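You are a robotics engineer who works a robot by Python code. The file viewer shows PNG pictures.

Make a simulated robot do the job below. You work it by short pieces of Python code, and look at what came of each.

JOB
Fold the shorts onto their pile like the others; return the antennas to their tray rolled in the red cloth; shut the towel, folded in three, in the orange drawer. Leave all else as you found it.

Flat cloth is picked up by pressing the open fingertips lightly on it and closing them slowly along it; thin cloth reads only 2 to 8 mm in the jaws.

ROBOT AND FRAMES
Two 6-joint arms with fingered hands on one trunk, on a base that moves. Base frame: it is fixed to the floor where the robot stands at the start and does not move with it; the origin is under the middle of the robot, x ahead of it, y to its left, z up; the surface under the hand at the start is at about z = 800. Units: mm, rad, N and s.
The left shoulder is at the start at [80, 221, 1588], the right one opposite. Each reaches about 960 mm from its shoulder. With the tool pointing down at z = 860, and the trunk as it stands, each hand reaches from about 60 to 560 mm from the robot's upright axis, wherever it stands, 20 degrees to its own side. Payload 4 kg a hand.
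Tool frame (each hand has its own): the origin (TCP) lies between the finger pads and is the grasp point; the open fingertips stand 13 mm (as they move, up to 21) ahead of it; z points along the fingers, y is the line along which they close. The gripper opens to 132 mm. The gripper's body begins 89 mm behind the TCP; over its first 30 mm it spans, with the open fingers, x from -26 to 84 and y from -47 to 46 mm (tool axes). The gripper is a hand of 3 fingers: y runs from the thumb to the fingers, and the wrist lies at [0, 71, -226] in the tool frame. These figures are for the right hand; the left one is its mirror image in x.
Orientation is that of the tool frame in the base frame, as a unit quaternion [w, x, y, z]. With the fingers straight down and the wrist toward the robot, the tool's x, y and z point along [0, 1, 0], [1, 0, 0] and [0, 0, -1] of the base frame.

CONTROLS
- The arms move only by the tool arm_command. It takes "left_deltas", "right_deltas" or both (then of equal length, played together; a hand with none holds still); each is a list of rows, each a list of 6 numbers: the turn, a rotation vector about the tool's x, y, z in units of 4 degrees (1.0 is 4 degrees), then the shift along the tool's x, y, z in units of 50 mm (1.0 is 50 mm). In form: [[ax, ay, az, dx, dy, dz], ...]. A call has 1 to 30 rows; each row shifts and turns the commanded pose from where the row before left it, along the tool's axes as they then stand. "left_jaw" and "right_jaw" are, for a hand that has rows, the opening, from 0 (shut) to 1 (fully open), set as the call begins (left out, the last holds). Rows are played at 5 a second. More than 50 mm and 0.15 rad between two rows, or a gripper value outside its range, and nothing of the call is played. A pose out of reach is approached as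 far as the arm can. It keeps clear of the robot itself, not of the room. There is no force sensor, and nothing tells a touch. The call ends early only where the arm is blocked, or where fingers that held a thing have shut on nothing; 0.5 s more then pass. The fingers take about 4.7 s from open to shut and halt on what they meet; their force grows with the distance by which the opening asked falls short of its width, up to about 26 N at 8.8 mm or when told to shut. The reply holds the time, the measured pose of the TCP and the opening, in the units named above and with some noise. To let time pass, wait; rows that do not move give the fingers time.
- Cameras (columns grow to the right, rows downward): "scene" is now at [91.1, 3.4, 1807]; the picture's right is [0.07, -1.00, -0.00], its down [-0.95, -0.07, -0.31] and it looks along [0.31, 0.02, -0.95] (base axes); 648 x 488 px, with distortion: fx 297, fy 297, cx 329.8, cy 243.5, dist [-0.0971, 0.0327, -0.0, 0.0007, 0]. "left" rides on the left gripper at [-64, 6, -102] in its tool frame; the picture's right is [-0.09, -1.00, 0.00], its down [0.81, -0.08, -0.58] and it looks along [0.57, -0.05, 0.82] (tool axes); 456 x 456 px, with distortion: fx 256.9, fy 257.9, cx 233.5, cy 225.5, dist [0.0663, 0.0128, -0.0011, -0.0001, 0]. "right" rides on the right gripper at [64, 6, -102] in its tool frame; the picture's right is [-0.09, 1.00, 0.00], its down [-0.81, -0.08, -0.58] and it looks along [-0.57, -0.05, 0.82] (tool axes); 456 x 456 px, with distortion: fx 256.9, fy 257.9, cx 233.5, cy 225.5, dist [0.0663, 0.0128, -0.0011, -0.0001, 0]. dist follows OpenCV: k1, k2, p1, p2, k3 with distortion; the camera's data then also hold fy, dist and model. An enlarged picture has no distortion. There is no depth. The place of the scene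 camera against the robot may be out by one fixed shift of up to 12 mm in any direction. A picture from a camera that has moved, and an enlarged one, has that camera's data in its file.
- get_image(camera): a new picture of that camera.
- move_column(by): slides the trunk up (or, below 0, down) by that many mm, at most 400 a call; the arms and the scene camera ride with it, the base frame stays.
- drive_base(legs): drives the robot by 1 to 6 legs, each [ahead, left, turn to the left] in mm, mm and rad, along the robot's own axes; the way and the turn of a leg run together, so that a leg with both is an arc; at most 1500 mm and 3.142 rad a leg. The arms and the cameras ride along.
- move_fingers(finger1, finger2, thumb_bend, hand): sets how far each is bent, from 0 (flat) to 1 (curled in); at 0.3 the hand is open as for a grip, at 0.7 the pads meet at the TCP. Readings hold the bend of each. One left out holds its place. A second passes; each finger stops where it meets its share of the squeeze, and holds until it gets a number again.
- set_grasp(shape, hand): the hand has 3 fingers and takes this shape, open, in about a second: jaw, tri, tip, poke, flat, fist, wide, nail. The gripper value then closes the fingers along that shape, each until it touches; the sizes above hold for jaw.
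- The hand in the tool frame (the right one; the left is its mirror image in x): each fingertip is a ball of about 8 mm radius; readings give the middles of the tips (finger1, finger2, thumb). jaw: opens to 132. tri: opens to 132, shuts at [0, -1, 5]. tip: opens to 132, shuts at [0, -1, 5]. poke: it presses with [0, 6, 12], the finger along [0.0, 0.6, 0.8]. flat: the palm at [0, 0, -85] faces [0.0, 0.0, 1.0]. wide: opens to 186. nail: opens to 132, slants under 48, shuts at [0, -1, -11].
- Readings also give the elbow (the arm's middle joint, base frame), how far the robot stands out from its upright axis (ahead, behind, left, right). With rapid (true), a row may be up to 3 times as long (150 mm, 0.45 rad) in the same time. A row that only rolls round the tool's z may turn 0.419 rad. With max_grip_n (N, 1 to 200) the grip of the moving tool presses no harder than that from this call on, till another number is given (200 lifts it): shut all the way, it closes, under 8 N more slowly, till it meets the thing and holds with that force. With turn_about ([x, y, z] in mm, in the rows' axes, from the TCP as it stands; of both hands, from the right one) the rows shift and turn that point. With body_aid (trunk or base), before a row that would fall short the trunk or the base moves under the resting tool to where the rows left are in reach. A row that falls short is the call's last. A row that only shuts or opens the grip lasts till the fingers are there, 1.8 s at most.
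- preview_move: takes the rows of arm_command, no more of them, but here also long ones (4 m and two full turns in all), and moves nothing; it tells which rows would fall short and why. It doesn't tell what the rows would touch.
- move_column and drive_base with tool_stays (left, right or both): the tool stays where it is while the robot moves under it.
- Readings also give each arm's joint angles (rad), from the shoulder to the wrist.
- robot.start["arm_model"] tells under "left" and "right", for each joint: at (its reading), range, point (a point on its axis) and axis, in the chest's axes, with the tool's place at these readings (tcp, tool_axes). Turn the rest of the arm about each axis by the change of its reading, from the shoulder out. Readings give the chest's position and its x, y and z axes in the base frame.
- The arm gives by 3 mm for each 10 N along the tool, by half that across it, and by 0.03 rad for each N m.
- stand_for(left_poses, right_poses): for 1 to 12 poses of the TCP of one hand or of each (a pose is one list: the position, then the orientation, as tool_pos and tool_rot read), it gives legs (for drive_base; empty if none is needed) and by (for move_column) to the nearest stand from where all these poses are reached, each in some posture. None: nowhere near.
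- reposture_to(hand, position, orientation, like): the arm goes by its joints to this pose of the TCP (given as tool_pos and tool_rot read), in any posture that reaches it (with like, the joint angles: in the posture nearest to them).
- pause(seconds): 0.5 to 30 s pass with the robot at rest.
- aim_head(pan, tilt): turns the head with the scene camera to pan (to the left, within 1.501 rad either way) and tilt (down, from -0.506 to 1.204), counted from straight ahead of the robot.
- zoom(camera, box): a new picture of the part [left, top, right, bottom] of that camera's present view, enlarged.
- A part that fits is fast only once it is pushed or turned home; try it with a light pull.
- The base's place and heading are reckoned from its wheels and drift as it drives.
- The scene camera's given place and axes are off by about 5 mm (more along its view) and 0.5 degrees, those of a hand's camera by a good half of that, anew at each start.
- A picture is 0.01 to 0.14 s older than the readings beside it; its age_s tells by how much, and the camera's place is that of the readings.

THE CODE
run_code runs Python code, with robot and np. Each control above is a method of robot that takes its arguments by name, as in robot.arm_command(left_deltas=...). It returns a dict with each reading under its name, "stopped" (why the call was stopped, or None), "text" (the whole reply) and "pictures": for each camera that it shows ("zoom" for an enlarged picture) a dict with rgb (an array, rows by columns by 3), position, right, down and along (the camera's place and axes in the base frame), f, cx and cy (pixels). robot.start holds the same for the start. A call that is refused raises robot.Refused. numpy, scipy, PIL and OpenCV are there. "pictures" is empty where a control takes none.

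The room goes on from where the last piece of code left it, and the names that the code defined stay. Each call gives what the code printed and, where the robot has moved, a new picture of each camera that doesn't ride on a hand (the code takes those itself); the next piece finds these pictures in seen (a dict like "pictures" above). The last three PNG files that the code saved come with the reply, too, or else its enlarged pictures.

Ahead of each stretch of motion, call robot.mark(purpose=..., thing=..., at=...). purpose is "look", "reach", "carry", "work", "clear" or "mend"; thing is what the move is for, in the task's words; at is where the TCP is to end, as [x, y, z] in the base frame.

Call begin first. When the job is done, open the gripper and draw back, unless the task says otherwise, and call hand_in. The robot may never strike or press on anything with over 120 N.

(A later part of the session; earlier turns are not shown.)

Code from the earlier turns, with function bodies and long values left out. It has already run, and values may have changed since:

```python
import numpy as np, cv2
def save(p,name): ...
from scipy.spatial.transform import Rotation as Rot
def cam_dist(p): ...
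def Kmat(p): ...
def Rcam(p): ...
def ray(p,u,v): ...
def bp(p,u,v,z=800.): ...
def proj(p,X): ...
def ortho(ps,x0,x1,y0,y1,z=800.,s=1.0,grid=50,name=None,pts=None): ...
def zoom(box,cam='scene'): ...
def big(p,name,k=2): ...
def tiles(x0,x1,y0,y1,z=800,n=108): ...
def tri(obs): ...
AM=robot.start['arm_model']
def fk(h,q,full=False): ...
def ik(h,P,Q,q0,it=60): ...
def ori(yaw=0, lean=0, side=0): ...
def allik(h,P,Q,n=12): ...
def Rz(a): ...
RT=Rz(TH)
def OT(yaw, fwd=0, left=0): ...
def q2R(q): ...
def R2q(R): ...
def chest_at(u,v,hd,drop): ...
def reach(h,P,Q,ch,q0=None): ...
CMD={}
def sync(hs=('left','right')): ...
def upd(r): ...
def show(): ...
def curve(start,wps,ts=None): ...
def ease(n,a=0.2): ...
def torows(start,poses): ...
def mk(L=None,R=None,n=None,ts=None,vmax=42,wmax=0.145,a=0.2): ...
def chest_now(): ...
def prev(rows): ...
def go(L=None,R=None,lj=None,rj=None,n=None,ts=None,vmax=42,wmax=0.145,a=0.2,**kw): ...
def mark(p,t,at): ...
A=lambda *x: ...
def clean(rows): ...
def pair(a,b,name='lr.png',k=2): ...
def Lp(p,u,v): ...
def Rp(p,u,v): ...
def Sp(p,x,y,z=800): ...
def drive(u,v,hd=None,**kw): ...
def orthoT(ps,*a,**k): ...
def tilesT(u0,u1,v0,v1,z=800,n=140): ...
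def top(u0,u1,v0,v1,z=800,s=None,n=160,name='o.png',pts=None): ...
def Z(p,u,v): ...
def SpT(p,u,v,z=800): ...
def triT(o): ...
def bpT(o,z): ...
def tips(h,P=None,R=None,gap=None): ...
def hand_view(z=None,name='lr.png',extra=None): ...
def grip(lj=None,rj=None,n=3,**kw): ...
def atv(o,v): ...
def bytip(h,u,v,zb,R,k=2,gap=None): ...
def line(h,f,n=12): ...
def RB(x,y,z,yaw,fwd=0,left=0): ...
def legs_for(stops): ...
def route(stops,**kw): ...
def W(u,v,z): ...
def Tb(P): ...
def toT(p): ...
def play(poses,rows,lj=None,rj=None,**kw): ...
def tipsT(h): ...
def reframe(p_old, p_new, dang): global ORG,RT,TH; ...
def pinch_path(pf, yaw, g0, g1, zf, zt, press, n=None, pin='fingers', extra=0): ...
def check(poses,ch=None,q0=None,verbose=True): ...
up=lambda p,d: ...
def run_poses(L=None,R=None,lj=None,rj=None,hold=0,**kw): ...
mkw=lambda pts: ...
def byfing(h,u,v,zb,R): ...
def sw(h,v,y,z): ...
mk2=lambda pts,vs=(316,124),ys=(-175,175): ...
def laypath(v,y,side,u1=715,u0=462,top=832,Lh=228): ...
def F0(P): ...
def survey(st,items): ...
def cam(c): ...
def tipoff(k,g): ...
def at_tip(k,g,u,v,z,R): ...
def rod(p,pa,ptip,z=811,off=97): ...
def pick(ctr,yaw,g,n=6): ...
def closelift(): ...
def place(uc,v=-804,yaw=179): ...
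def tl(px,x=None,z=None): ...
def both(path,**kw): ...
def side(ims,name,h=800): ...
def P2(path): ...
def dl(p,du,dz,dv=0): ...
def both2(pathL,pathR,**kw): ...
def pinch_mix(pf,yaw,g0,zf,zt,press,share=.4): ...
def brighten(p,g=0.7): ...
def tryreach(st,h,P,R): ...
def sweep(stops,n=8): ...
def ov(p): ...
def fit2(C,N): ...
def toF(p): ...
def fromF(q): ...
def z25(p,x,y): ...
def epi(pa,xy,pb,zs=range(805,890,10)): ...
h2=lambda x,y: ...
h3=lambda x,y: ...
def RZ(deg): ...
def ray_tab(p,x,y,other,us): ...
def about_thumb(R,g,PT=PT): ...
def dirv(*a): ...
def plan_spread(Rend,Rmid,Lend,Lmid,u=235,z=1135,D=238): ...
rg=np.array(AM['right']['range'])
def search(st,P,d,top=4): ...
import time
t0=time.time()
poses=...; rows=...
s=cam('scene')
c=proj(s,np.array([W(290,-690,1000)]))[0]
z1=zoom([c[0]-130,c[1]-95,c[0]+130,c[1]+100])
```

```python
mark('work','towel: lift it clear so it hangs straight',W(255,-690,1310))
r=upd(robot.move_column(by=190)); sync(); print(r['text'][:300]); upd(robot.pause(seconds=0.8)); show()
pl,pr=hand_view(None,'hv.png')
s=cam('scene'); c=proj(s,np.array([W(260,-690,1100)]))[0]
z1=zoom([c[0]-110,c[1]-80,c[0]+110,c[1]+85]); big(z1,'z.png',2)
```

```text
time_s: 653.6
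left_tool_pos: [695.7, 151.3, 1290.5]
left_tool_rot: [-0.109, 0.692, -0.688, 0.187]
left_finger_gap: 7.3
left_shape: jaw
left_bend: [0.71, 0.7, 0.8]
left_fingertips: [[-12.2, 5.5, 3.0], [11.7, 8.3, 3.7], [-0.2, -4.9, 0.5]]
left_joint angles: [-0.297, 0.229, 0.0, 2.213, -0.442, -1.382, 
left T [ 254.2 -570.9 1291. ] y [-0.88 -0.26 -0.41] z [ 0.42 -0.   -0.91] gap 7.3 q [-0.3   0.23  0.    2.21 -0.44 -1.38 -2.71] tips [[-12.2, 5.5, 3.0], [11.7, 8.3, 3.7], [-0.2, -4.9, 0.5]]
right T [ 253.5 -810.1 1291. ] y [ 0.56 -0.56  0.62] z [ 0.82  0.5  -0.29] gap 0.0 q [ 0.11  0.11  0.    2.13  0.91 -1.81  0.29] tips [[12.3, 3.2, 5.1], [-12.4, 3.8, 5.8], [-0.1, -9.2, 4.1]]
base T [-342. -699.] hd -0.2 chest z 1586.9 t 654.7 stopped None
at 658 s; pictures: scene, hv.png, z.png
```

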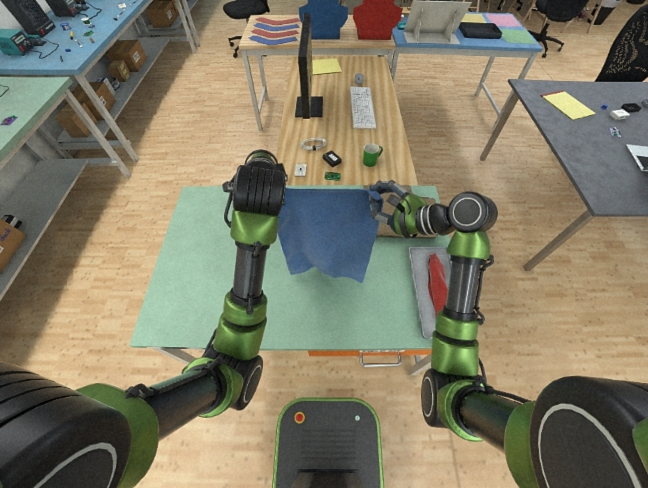

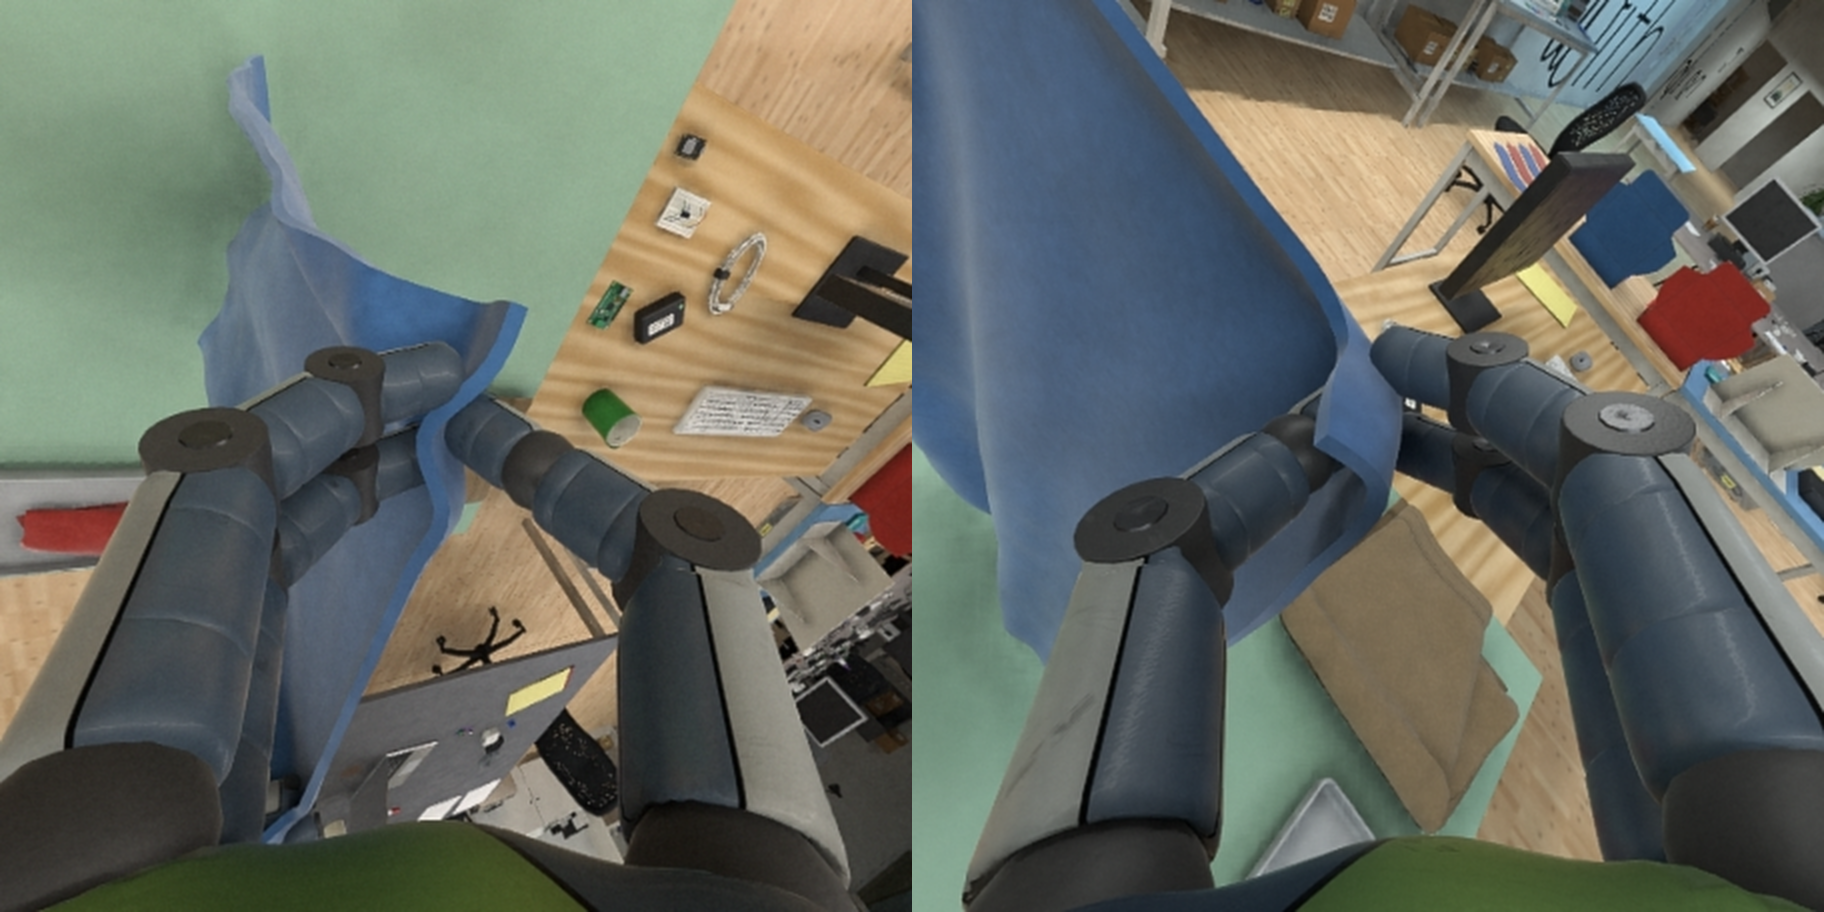

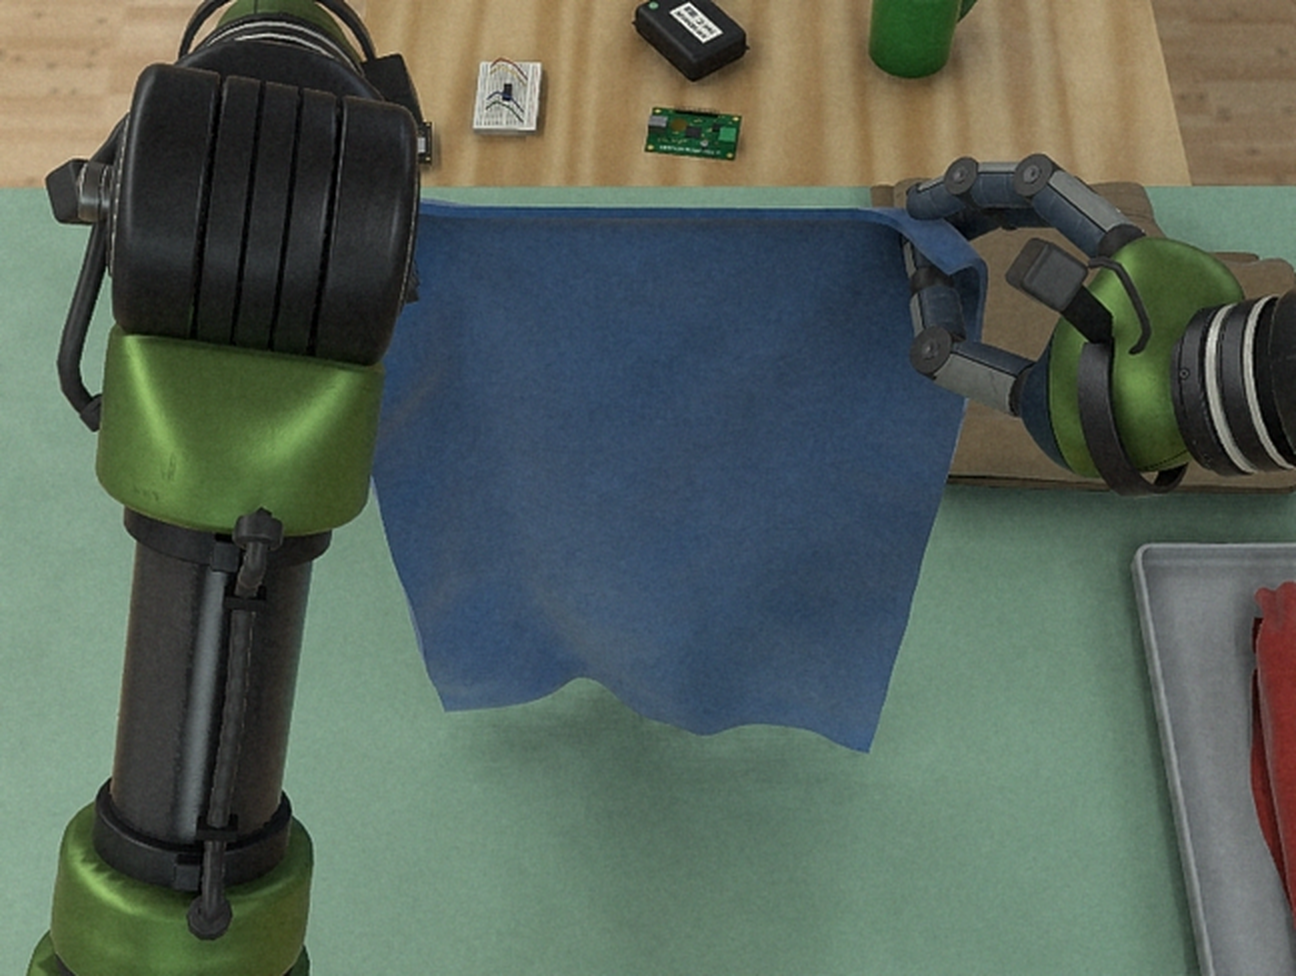

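```python
print('BL',triT([Z(z1,445,711),Lp(pl,256,56)]),'BR',triT([Z(z1,868,752),Lp(pl,197,345)]))
print('K',triT([Z(z1,950,272),Rp(pr,1322,443)]))
# top hem: ray to u=258
print(ray_tab(*Z(z1,650,208),pl,[255,260,265,270]))
print(tipsT('left'),tipsT('right'))
print('A corner (tool frame, at 17 mm behind tips)')
```

```text
BL (array([ 270.8, -555.4,  817.5]), [5.8, 5.8]) BR (array([ 239.9, -826.2,  814.1]), [2.3, 2.3])
K (array([ 217.5, -809.9, 1306. ]), [0.4, 0.4])
[([255.0, -691.0, 1302.0], [1264.0, 727.0]), ([260.0, -691.0, 1297.0], [1274.0, 708.0]), ([265.0, -691.0, 1292.0], [1283.0, 689.0]), ([270.0, -691.0, 1286.0], [1292.0, 672.0])]
[[ 247.8 -560.5 1284.7]
 [ 251.2 -584.3 1285.5]
 [ 258.6 -569.4 1292.5]] [[ 257.6 -801.2 1300.5]
 [ 262.2 -817.6 1282.6]
 [ 251.8 -803.1 1284.1]]
A corner (tool frame, at 17 mm behind tips)
at 658 s; pictures: none, as the robot has not moved
```

```python
VC=-750; RH=OT(15,55,60)
def pair(u,z,Rl,Rr,D=239,vc=None):
    vc=VC if vc is None else vc
    return (W(u,vc+D/2,z),Rl),(W(u,vc-D/2,z),Rr)
def chk(st,wps,q0=None):
    global CMD
    old=dict(CMD); CMD['left'],CMD['right']=wps[0]
    poses,rows=mk(L=[w[0] for w in wps[1:]],R=[w[1] for w in wps[1:]],vmax=30); CMD.update(old)
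    return check(poses,ch=chest_at(*st),q0=q0)
for ub in (-450,-480):
    print(ub)
    q=chk((ub,-759,0,0),[pair(ub+596,1291,OT(-165,25),RH),pair(48,1291,OT(-163,20),RH),pair(60,1276,OT(-163,20),RH),pair(150,1235,OT(-165,25),RH),pair(245,1175,OT(-167,30),RH)])
    q=chk((ub,-759,0,130),[pair(245,1045,OT(-167,30),RH),pair(410,935,OT(-170,38),OT(10,52,58)),pair(330,935,OT(-170,42),OT(40,40,55)),pair(260,885,OT(-170,46),OT(70,25,50)),pair(225,832,OT(-170,48),OT(88,15,46))],q)
```

```text
-450
left n 16 maxerr 0.1 bad [] margins [1.48 1.23 0.11 2.35 0.42 0.29] step 0.08 min|j6| 0.87 joint-table 497 end [-0.24  0.23  0.    1.76 -0.49 -0.87 -2.55]
right n 16 maxerr 0.1 bad [] margins [1.72 1.01 0.16 1.94 0.17 2.7 ] step 0.09 min|j6| 1.53 joint-table 484 end [ 0.08  0.24  0.    1.58  0.86 -1.53 -0.01]
arm-arm 301
left n 35 maxerr 0.1 bad [] margins [1.6  1.28 0.57 0.61 1.16 0.46] step 0.16 min|j6| 0.28 joint-table 131 end [-0.27  0.13  0.    1.07 -2.25 -0.49 -0.68]
right n 35 maxerr 1221.2 bad [7, 8, 9, 10, 11, 12] margins [1.27 0.55 0.   0.   0.   0.  ] step 2.21 min|j6| 1.10 joint-table 274 end [-0.59  1.45  0.    0.03  2.86 -2.01 -3.  ]
arm-arm 252
-480
left n 13 maxerr 0.0 bad [] margins [1.52 1.29 0.19 2.38 0.46 0.29] step 0.09 min|j6| 0.83 joint-table 508 end [-0.22  0.31  0.    1.65 -0.49 -0.83 -2.54]
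right n 13 maxerr 0.0 bad [] margins [1.74 1.09 0.25 1.95 0.18 2.7 ] step 0.11 min|j6| 1.50 joint-table 484 end [ 0.08  0.32  0.    1.47  0.86 -1.5  -0.03]
arm-arm 301
left n 35 maxerr 20.2 bad [12, 13, 14, 15, 16, 17] margins [1.62 1.2  0.08 0.44 1.19 0.47] step 0.42 min|j6| 0.29 joint-table 131 end [-0.25  0.22  0.    0.94 -2.32 -0.5  -0.61]
right n 35 maxerr 62.4 bad [6, 7, 8, 9, 10, 11] margins [1.79 1.13 0.   1.91 0.52 1.6 ] step 0.51 min|j6| 1.04 joint-table 235 end [-0.01  0.63  0.    0.61  0.1  -1.07 -1.4 ]
arm-arm 301
at 658 s; pictures: none, as the robot has not moved
```

```python
for drop in (180,220):
    print(drop)
    q=chk((-450,-759,0,0),[pair(146,1291,OT(-165,25),RH),pair(48,1291,OT(-163,20),RH),pair(60,1276,OT(-163,20),RH),pair(170,1235,OT(-165,25),RH),pair(280,1190,OT(-167,28),RH)])
    q=chk((-450,-759,0,drop),[pair(280,1190-drop,OT(-167,28),RH),pair(405,935,OT(-170,30),OT(10,52,55)),pair(330,935,OT(-170,34),OT(40,42,50)),pair(260,885,OT(-170,38),OT(70,28,46)),pair(225,832,OT(-170,42),OT(88,18,44))],q)
```

```text
180
left n 17 maxerr 0.1 bad [] margins [1.48 1.23 0.11 2.35 0.42 0.29] step 0.09 min|j6| 0.90 joint-table 494 end [-0.22  0.35  0.    1.65 -0.45 -0.9  -2.59]
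right n 17 maxerr 0.1 bad [] margins [1.72 1.01 0.16 1.94 0.17 2.7 ] step 0.10 min|j6| 1.52 joint-table 492 end [ 0.08  0.34  0.    1.49  0.86 -1.52 -0.01]
arm-arm 302
left n 29 maxerr 0.1 bad [] margins [1.61 1.23 0.83 1.35 1.13 0.42] step 0.13 min|j6| 0.37 joint-table 153 end [-0.26  0.08  0.    1.35 -1.51 -0.37 -1.46]
right n 29 maxerr 7.5 bad [6, 7, 8] margins [1.79 1.1  0.   1.88 0.48 1.69] step 0.45 min|j6| 1.08 joint-table 236 end [-0.03  0.4   0.    1.15  0.04 -1.34 -1.31]
arm-arm 302
220
left n 17 maxerr 0.1 bad [] margins [1.48 1.23 0.11 2.35 0.42 0.29] step 0.09 min|j6| 0.90 joint-table 494 end [-0.22  0.35  0.    1.65 -0.45 -0.9  -2.59]
right n 17 maxerr 0.1 bad [] margins [1.72 1.01 0.16 1.94 0.17 2.7 ] step 0.10 min|j6| 1.52 joint-table 492 end [ 0.08  0.34  0.    1.49  0.86 -1.52 -0.01]
arm-arm 302
left n 27 maxerr 0.1 bad [] margins [1.61 1.21 0.95 1.65 1.12 0.42] step 0.11 min|j6| 0.39 joint-table 153 end [-0.26  0.06  0.    1.5  -1.21 -0.39 -1.78]
right n 27 maxerr 0.1 bad [] margins [1.79 1.31 0.53 1.98 0.37 1.69] step 0.23 min|j6| 1.30 joint-table 236 end [-0.03  0.4   0.    1.28  0.04 -1.46 -1.31]
arm-arm 302
at 658 s; pictures: none, as the robot has not moved
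```

```python
mark('work','towel: lay it flat on the table',W(300,VC,1115))
drive(-450,-759,0); show()
l,r_=pair(52,1291,OT(-163,20),RH)
poses,rows=mk(L=[l],R=[r_],n=9); check(poses); play(poses,rows,lj=0,rj=0); upd(robot.pause(seconds=1.0))
s=cam('scene'); pl=cam('left'); pr=cam('right'); c=proj(s,np.array([W(60,-750,1000)]))[0]
z1=zoom([c[0]-110,c[1]-90,c[0]+110,c[1]+75]); side([z1,pl],'z.png',800)
```

```text
left T [ 152.6 -630.7 1290.1] y [-0.88 -0.26 -0.41] z [ 0.42 -0.   -0.91] gap 7.3 q [-0.3   0.23  0.    2.21 -0.44 -1.38 -2.71] tips [[-12.2, 5.5, 3.0], [11.7, 8.3, 3.7], [-0.2, -4.9, 0.5]]
right T [ 152.2 -869.6 1290.2] y [ 0.56 -0.55  0.62] z [ 0.82  0.5  -0.29] gap 0.0 q [ 0.11  0.11  0.    2.13  0.91 -1.81  0.29] tips [[12.3, 3.2, 5.1], [-12.4, 3.8, 5.8], [-0.1, -9.2, 4.1]]
base T [-443. -757.] hd -0.4 chest z 1586.9 t 660.2 stopped None
left n 9 maxerr 0.1 bad [] margins [1.48 1.25 0.12 2.34 0.41 0.3 ] step 0.03 min|j6| 1.39 joint-table 496 end [-0.39  0.1   0.    2.45 -0.52 -1.6  -2.7 ]
right n 9 maxerr 0.0 bad [] margins [1.72 1.02 0.17 1.93 0.16 2.71] step 0.04 min|j6| 1.81 joint-table 508 end [ 0.15 -0.13  0.    2.4   0.93 -1.85  0.29]
arm-arm 303
left at [  50.1 -630.6 1291.9] err [-1.9 -0.1  0.9] rot 0.009 gap 7.3
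right at [  50.  -868.5 1292.4] err [-2.   1.   1.4] rot 0.006 gap 0.0
at 666 s; pictures: scene, z.png
```

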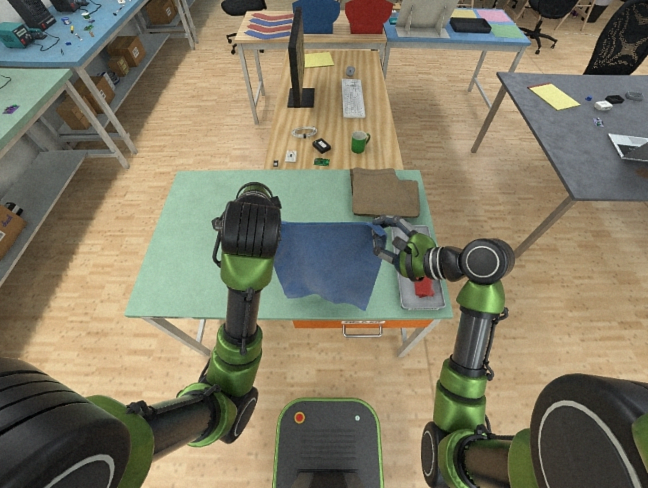

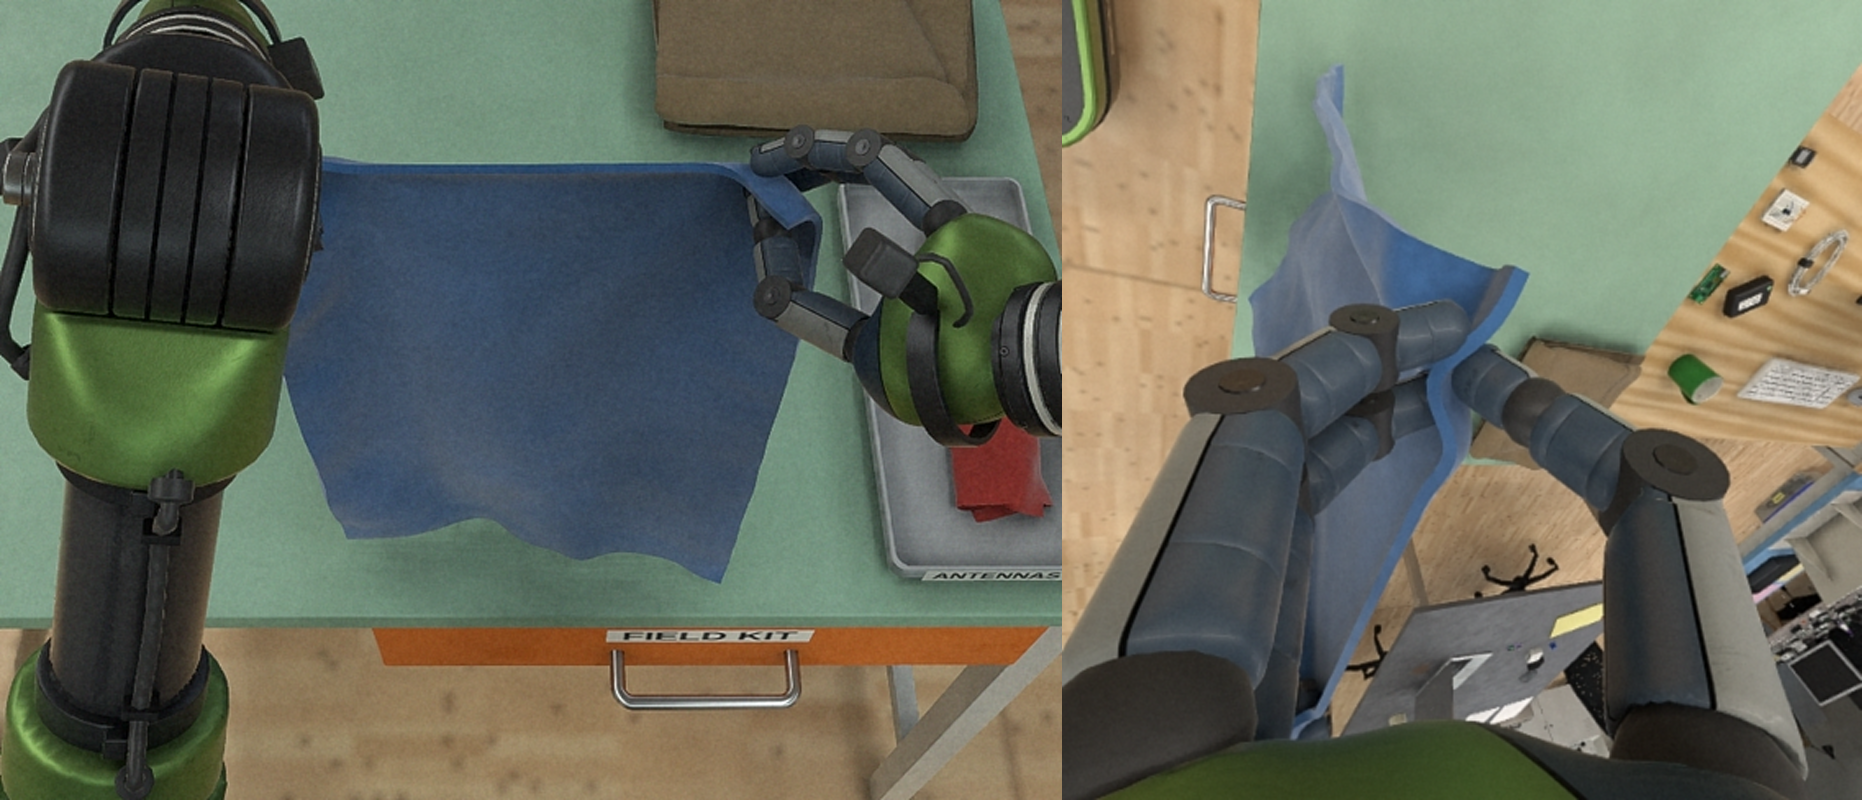

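```python
wp=[pair(55,1270,OT(-163,20),RH),pair(100,1254,OT(-164,22),RH),pair(165,1225,OT(-165,25),RH)]
poses,rows=mk(L=[w[0] for w in wp],R=[w[1] for w in wp],n=11); play(poses,rows,lj=0,rj=0)
s=cam('scene'); pl=cam('left'); c=proj(s,np.array([W(100,-750,930)]))[0]
z1=zoom([c[0]-90,c[1]-75,c[0]+90,c[1]+60]); side([z1,pl],'z.png',800)
```

```text
left at [ 163.5 -630.7 1225.7] err [-1.5 -0.2  0.7] rot 0.005 gap 7.0
right at [ 162.9 -869.  1226. ] err [-2.1  0.5  1. ] rot 0.008 gap 0.0
at 672 s; pictures: scene, z.png
```

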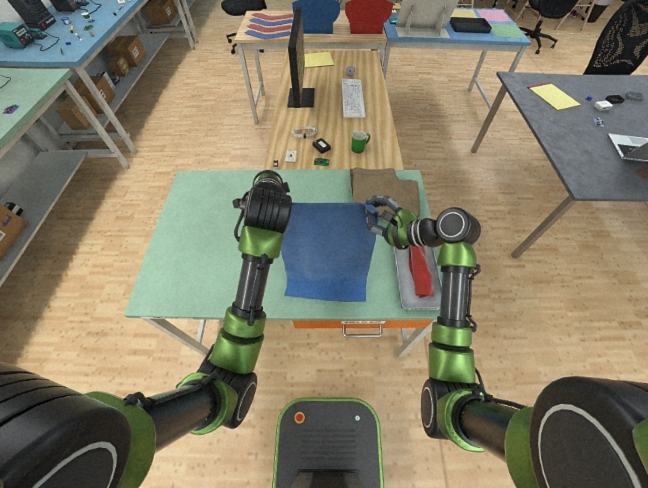

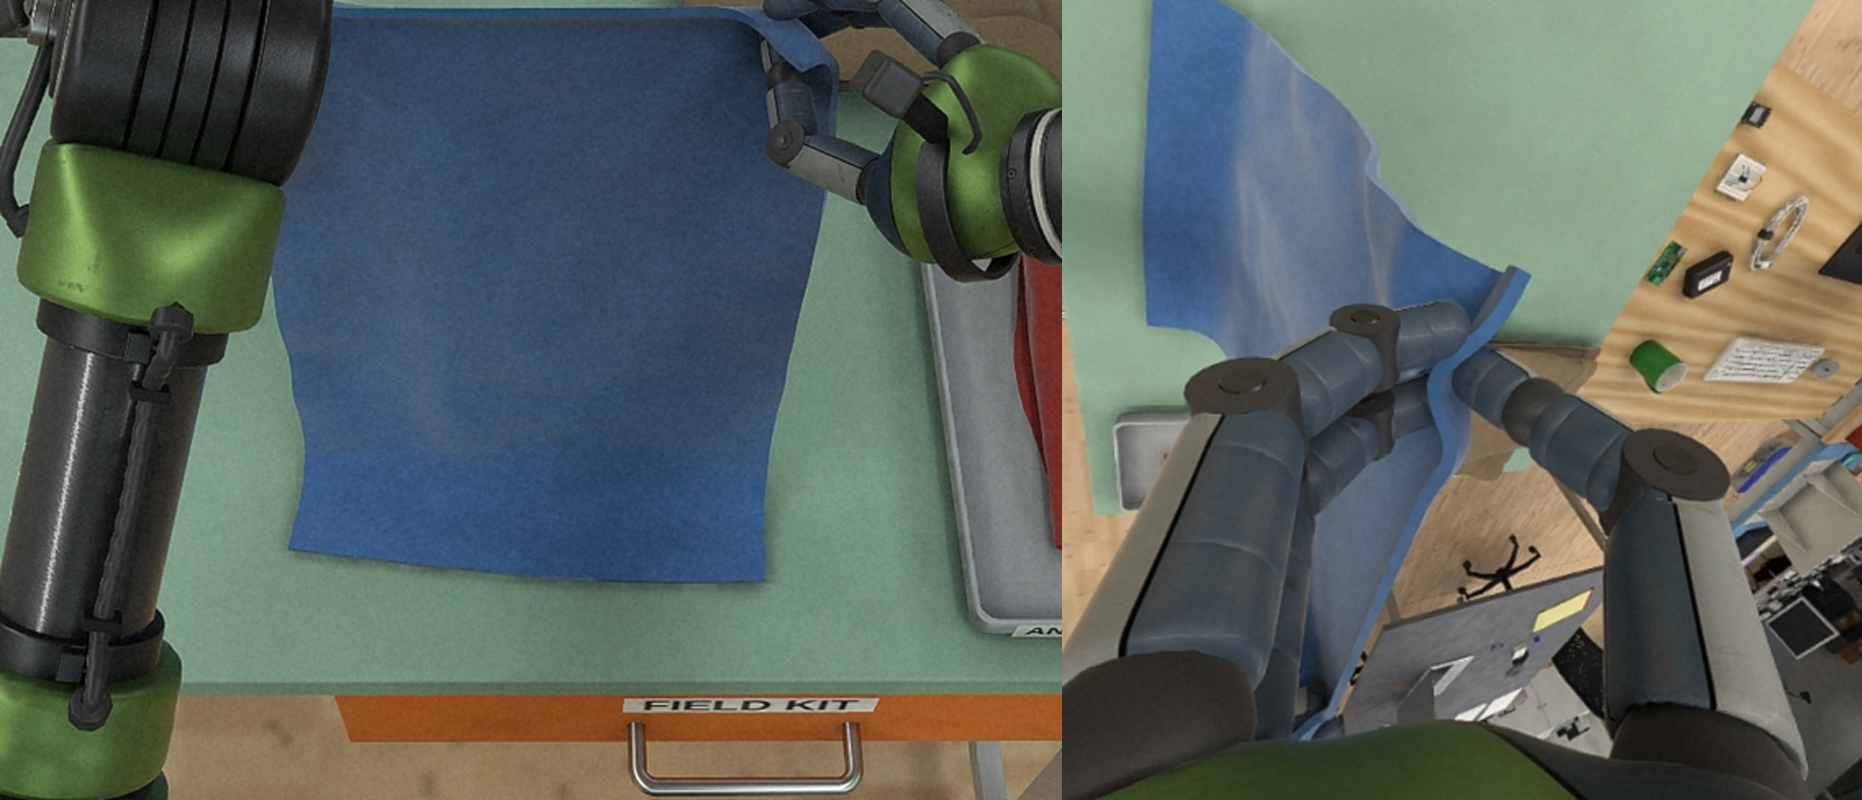

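```python
wp=[pair(235,1170,OT(-166,26),RH),pair(310,1105,OT(-167,28),RH)]
poses,rows=mk(L=[w[0] for w in wp],R=[w[1] for w in wp],n=9); check(poses); play(poses,rows,lj=0,rj=0)
r=upd(robot.move_column(by=-220,tool_stays='both')); print(r['stopped']); sync(); show()
t=top(0,450,-950,-550,z=804,s=2.6,name='o.png')
```

```text
left n 9 maxerr 0.0 bad [] margins [1.59 1.31 0.52 2.29 0.84 0.39] step 0.11 min|j6| 0.66 joint-table 472 end [-0.21  0.38  0.    1.35 -0.57 -0.66 -2.41]
right n 9 maxerr 0.0 bad [] margins [1.77 1.24 0.64 1.97 0.35 2.77] step 0.13 min|j6| 1.34 joint-table 414 end [ 0.07  0.43  0.    1.11  0.89 -1.34 -0.23]
arm-arm 302
left at [ 308.8 -631.  1106.3] err [-1.2 -0.5  1.3] rot 0.002 gap 7.0
right at [ 307.9 -869.1 1106.6] err [-2.1  0.4  1.6] rot 0.009 gap 0.0
None
left T [ 309.1 -630.8 1106. ] y [-0.86 -0.22 -0.46] z [ 0.47  0.   -0.88] gap 7.0 q [-0.21  0.57  0.    1.74 -0.37 -1.18 -2.74] tips [[-12.2, 5.5, 3.0], [11.7, 8.3, 3.7], [-0.2, -4.9, 0.5]]
right T [ 308.3 -869.  1105.9] y [ 0.56 -0.56  0.62] z [ 0.82  0.5  -0.29] gap 0.0 q [ 0.08  0.52  0.    1.63  0.88 -1.73  0.24] tips [[11.8, 4.7, 5.5], [-12.4, 3.8, 5.8], [-0.1, -9.2, 4.1]]
base T [-443. -757.] hd -0.4 chest z 1366.8 t 678.9 stopped None
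at 679 s; pictures: scene, o.png
```

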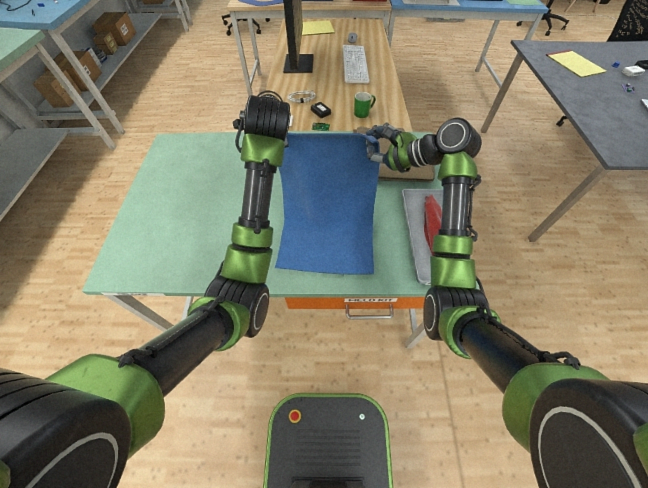

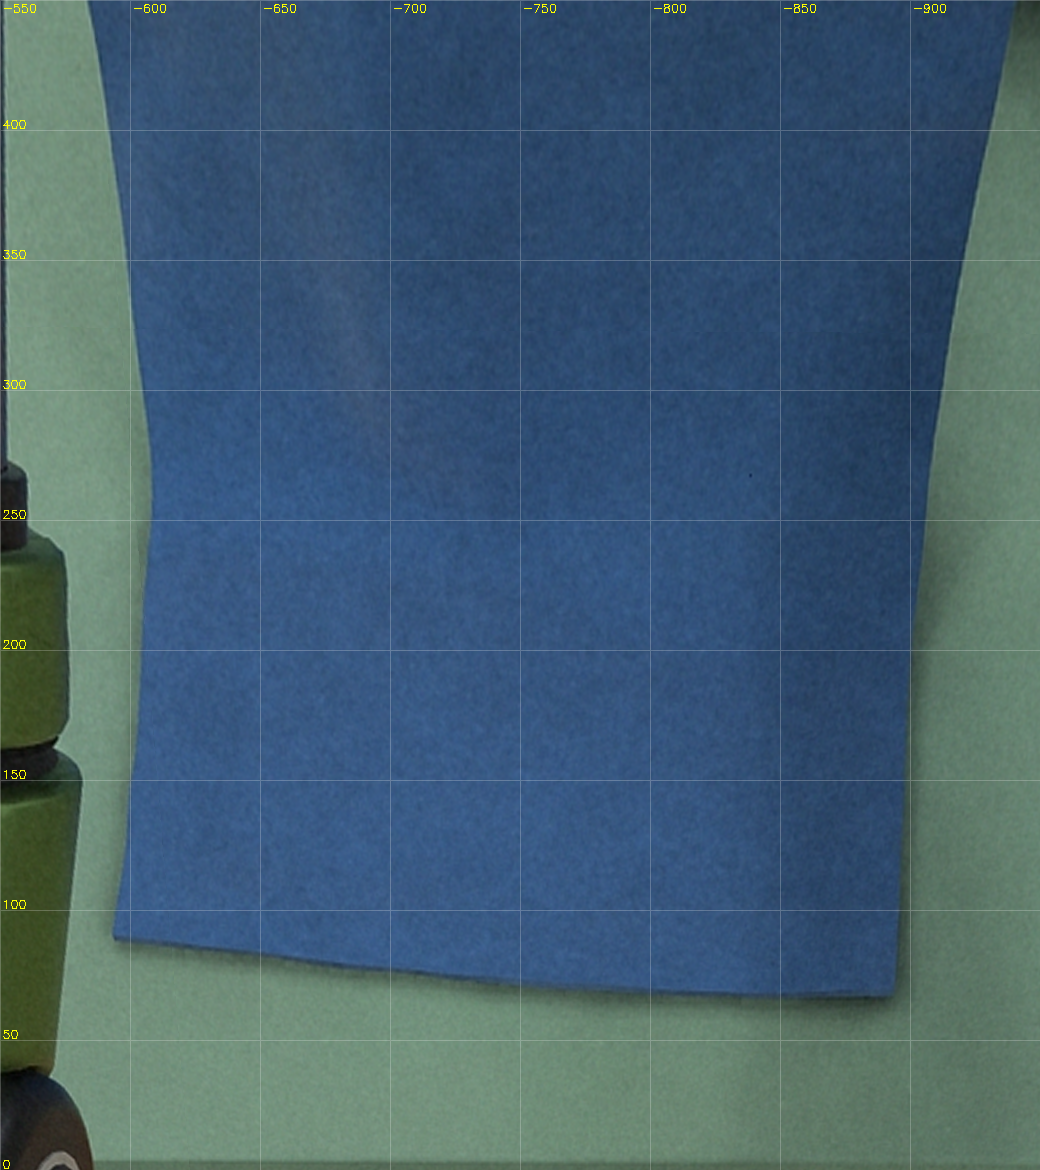

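```python
TA=np.radians(-3.8); TO=A(76,-744); e1=A(np.cos(TA),np.sin(TA)); e2=A(-np.sin(TA),np.cos(TA))
def TS(s,t,z): p=TO+e1*s+e2*t; return W(p[0],p[1],z)
def pr2(s,z,Rl,Rr,ds=0,dz=0): return (TS(s,124.5,z),RZ(-3.8)@Rl),(TS(s+ds,-114.5,z+dz),RZ(-3.8)@Rr)
mark('work','towel: fold the far third over the middle',TS(196,0,836))
wp=[pr2(295,1020,OT(-165,30),OT(14,54,58)),pr2(332,955,OT(-165,32),OT(16,52,55)),pr2(285,922,OT(-166,36),OT(42,42,50),2),pr2(232,878,OT(-167,40),OT(70,28,46),3),pr2(197,842,OT(-168,44),OT(90,16,44),4,2)]
poses,rows=mk(L=[w[0] for w in wp],R=[w[1] for w in wp],vmax=26,wmax=.12); check(poses)
```

```text
left n 39 maxerr 0.1 bad [] margins [1.66 1.34 0.85 1.58 0.84 0.27] step 0.08 min|j6| 0.30 joint-table 156 end [-0.21  0.19  0.    1.35 -1.28 -0.3  -1.7 ]
right n 39 maxerr 0.1 bad [] margins [1.79 1.42 0.8  1.99 0.29 1.71] step 0.14 min|j6| 1.36 joint-table 249 end [-0.03  0.53  0.    1.12  0.03 -1.43 -1.3 ]
arm-arm 301
at 679 s; pictures: none, as the robot has not moved
```

```python
play(poses,rows,lj=0,rj=0); show()
t=top(0,500,-980,-530,z=808,s=2.4,name='o.png')
pl,pr=hand_view(None,'hv.png')
```

```text
left at [ 281.  -634.4  842. ] err [ 0.2 -1.5  0. ] rot 0.003 gap 5.9
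right at [ 270.2 -872.9  843.7] err [ 1.3 -1.3 -0.3] rot 0.009 gap 0.0
left T [ 281.  -634.4  842. ] y [-0.71 -0.16 -0.68] z [ 0.69 -0.05 -0.72] gap 5.9 q [-0.22  0.18  0.    1.36 -1.28 -0.3  -1.69] tips [[-12.2, 5.5, 3.0], [12.0, 9.2, 5.0], [-0.2, -4.9, 0.5]]
right T [ 270.2 -872.9  843.7] y [0.05 0.72 0.7 ] z [ 0.33  0.65 -0.69] gap 0.0 q [-0.03  0.52  0.    1.13  0.03 -1.43 -1.29] tips [[12.1, 5.1, 6.2], [-12.4, 3.8, 5.8], [-0.1, -9.2, 4.1]]
base T [-443. -757.] hd -0.4 chest z 1367.0 t 688.2 stopped None
at 688 s; pictures: scene, o.png, hv.png
```

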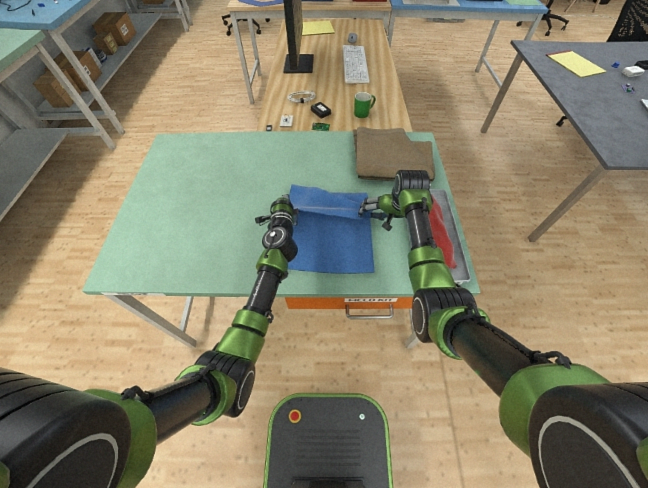

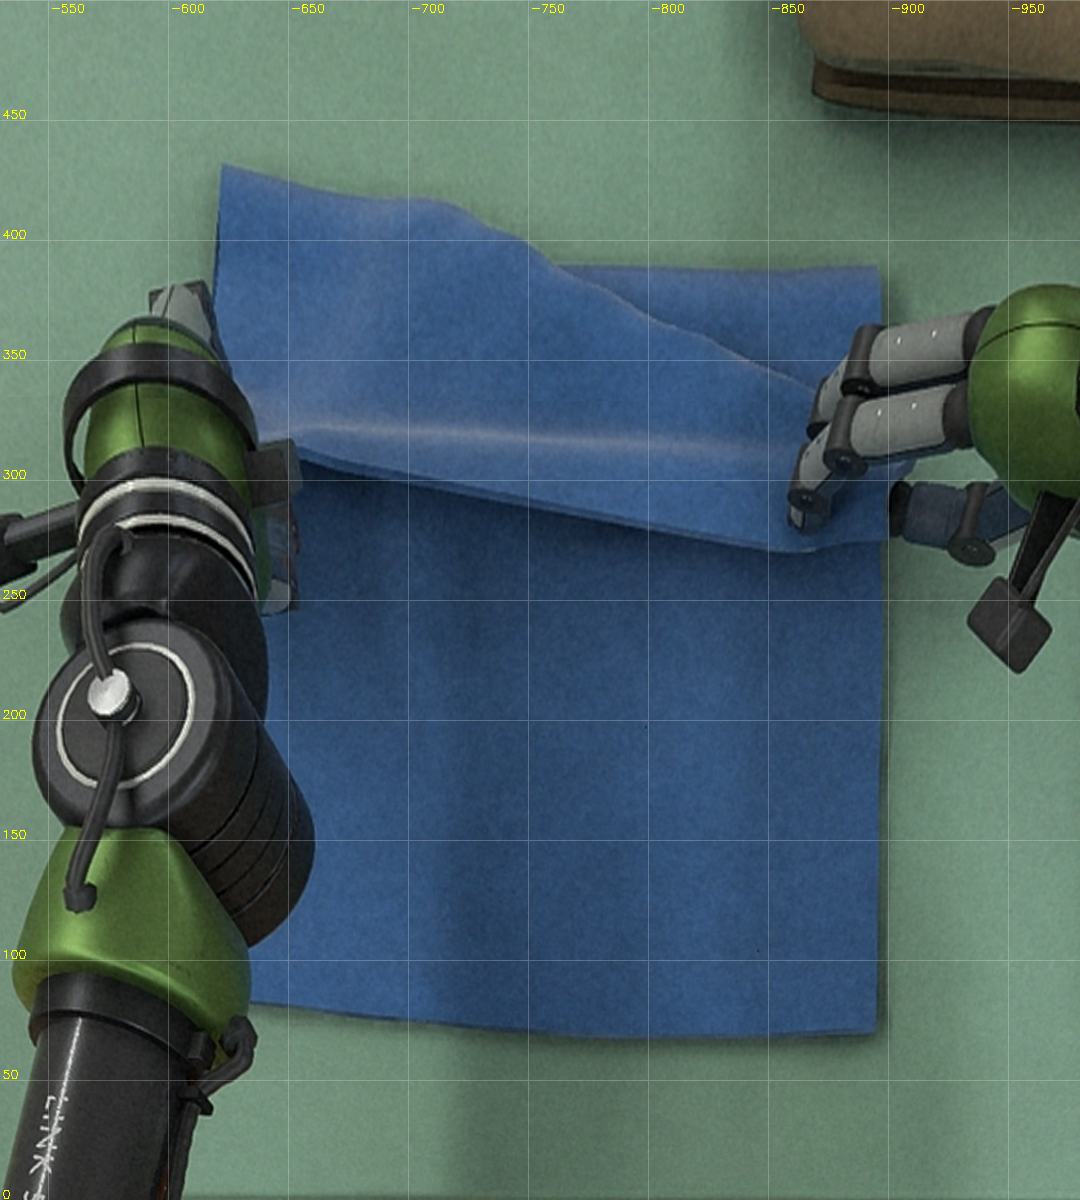

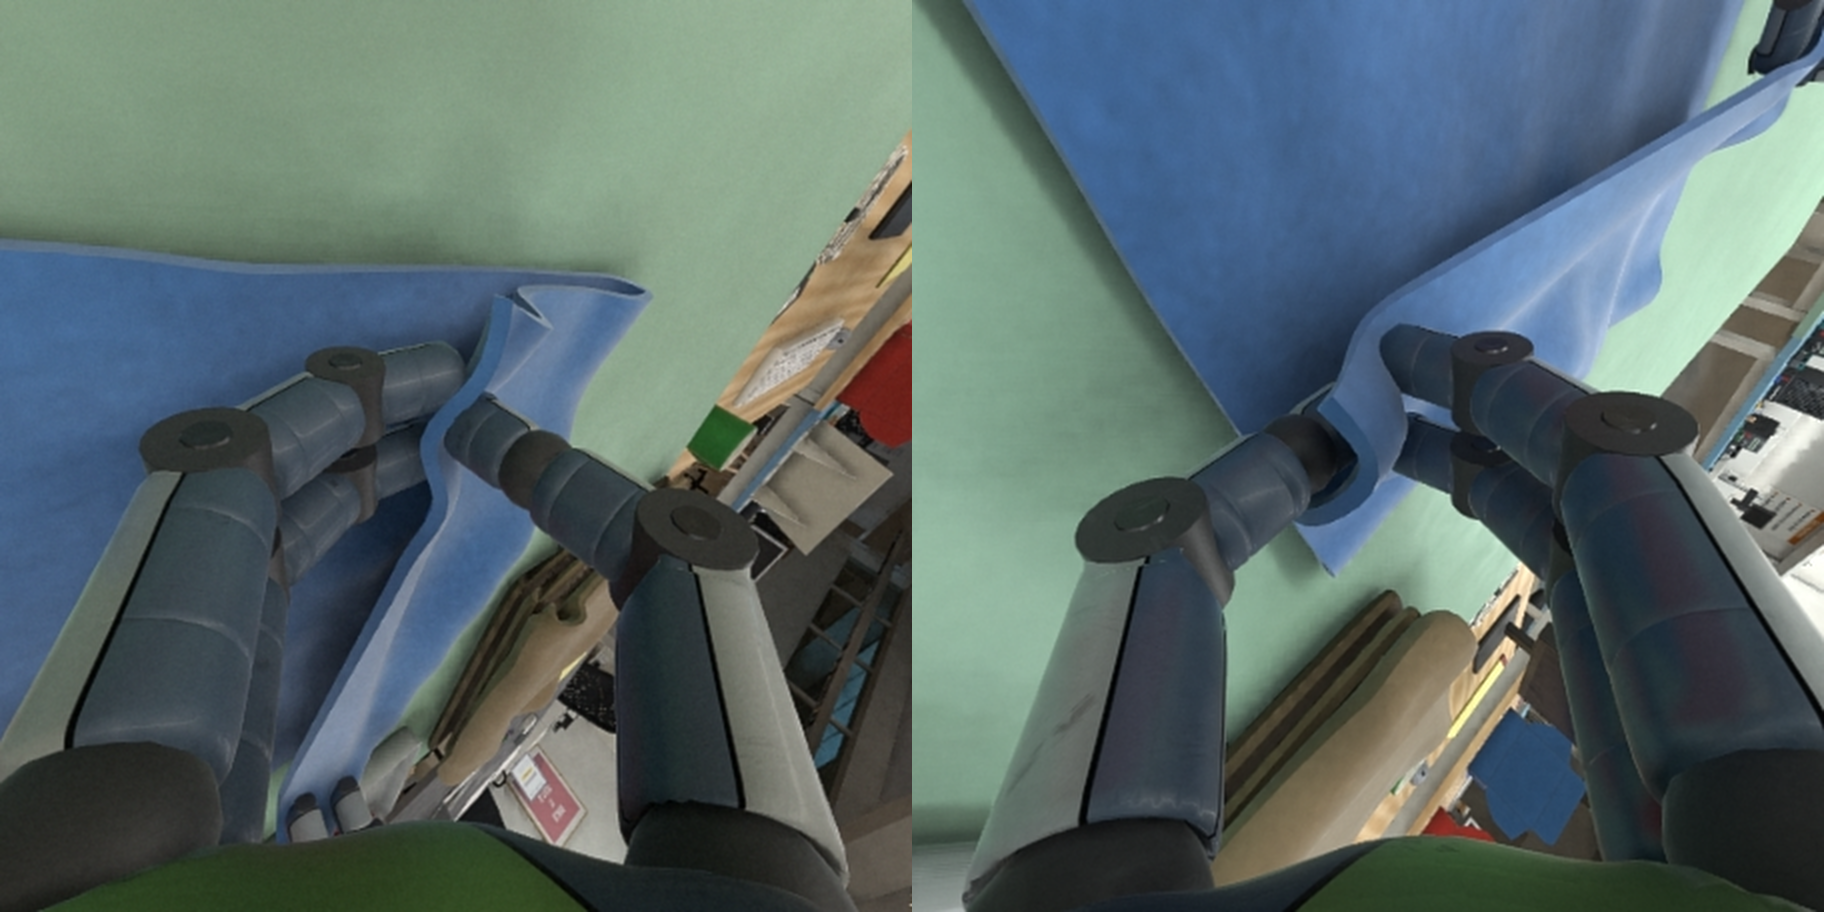

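```python
RLe=RZ(-3.8)@OT(-168,50); RRe=RZ(-3.8)@OT(92,14,46)
go(L=[(W(262,-629,842),RLe),(W(250,-627,838),RLe)],R=[(W(252,-869,845),RRe),(W(240,-869,841),RRe)],n=7,lj=0,rj=0)
t=top(0,500,-980,-530,z=808,s=2.4,name='o.png')
pl,pr=hand_view(None,'hv.png')
```

```text
left at [ 250.5 -628.5  838. ] err [ 0.5 -1.5  0. ] rot 0.004 gap 5.9
right at [ 241.9 -869.1  841.3] err [ 1.9 -0.1  0.3] rot 0.010 gap 0.0
at 690 s; pictures: scene, o.png, hv.png
```

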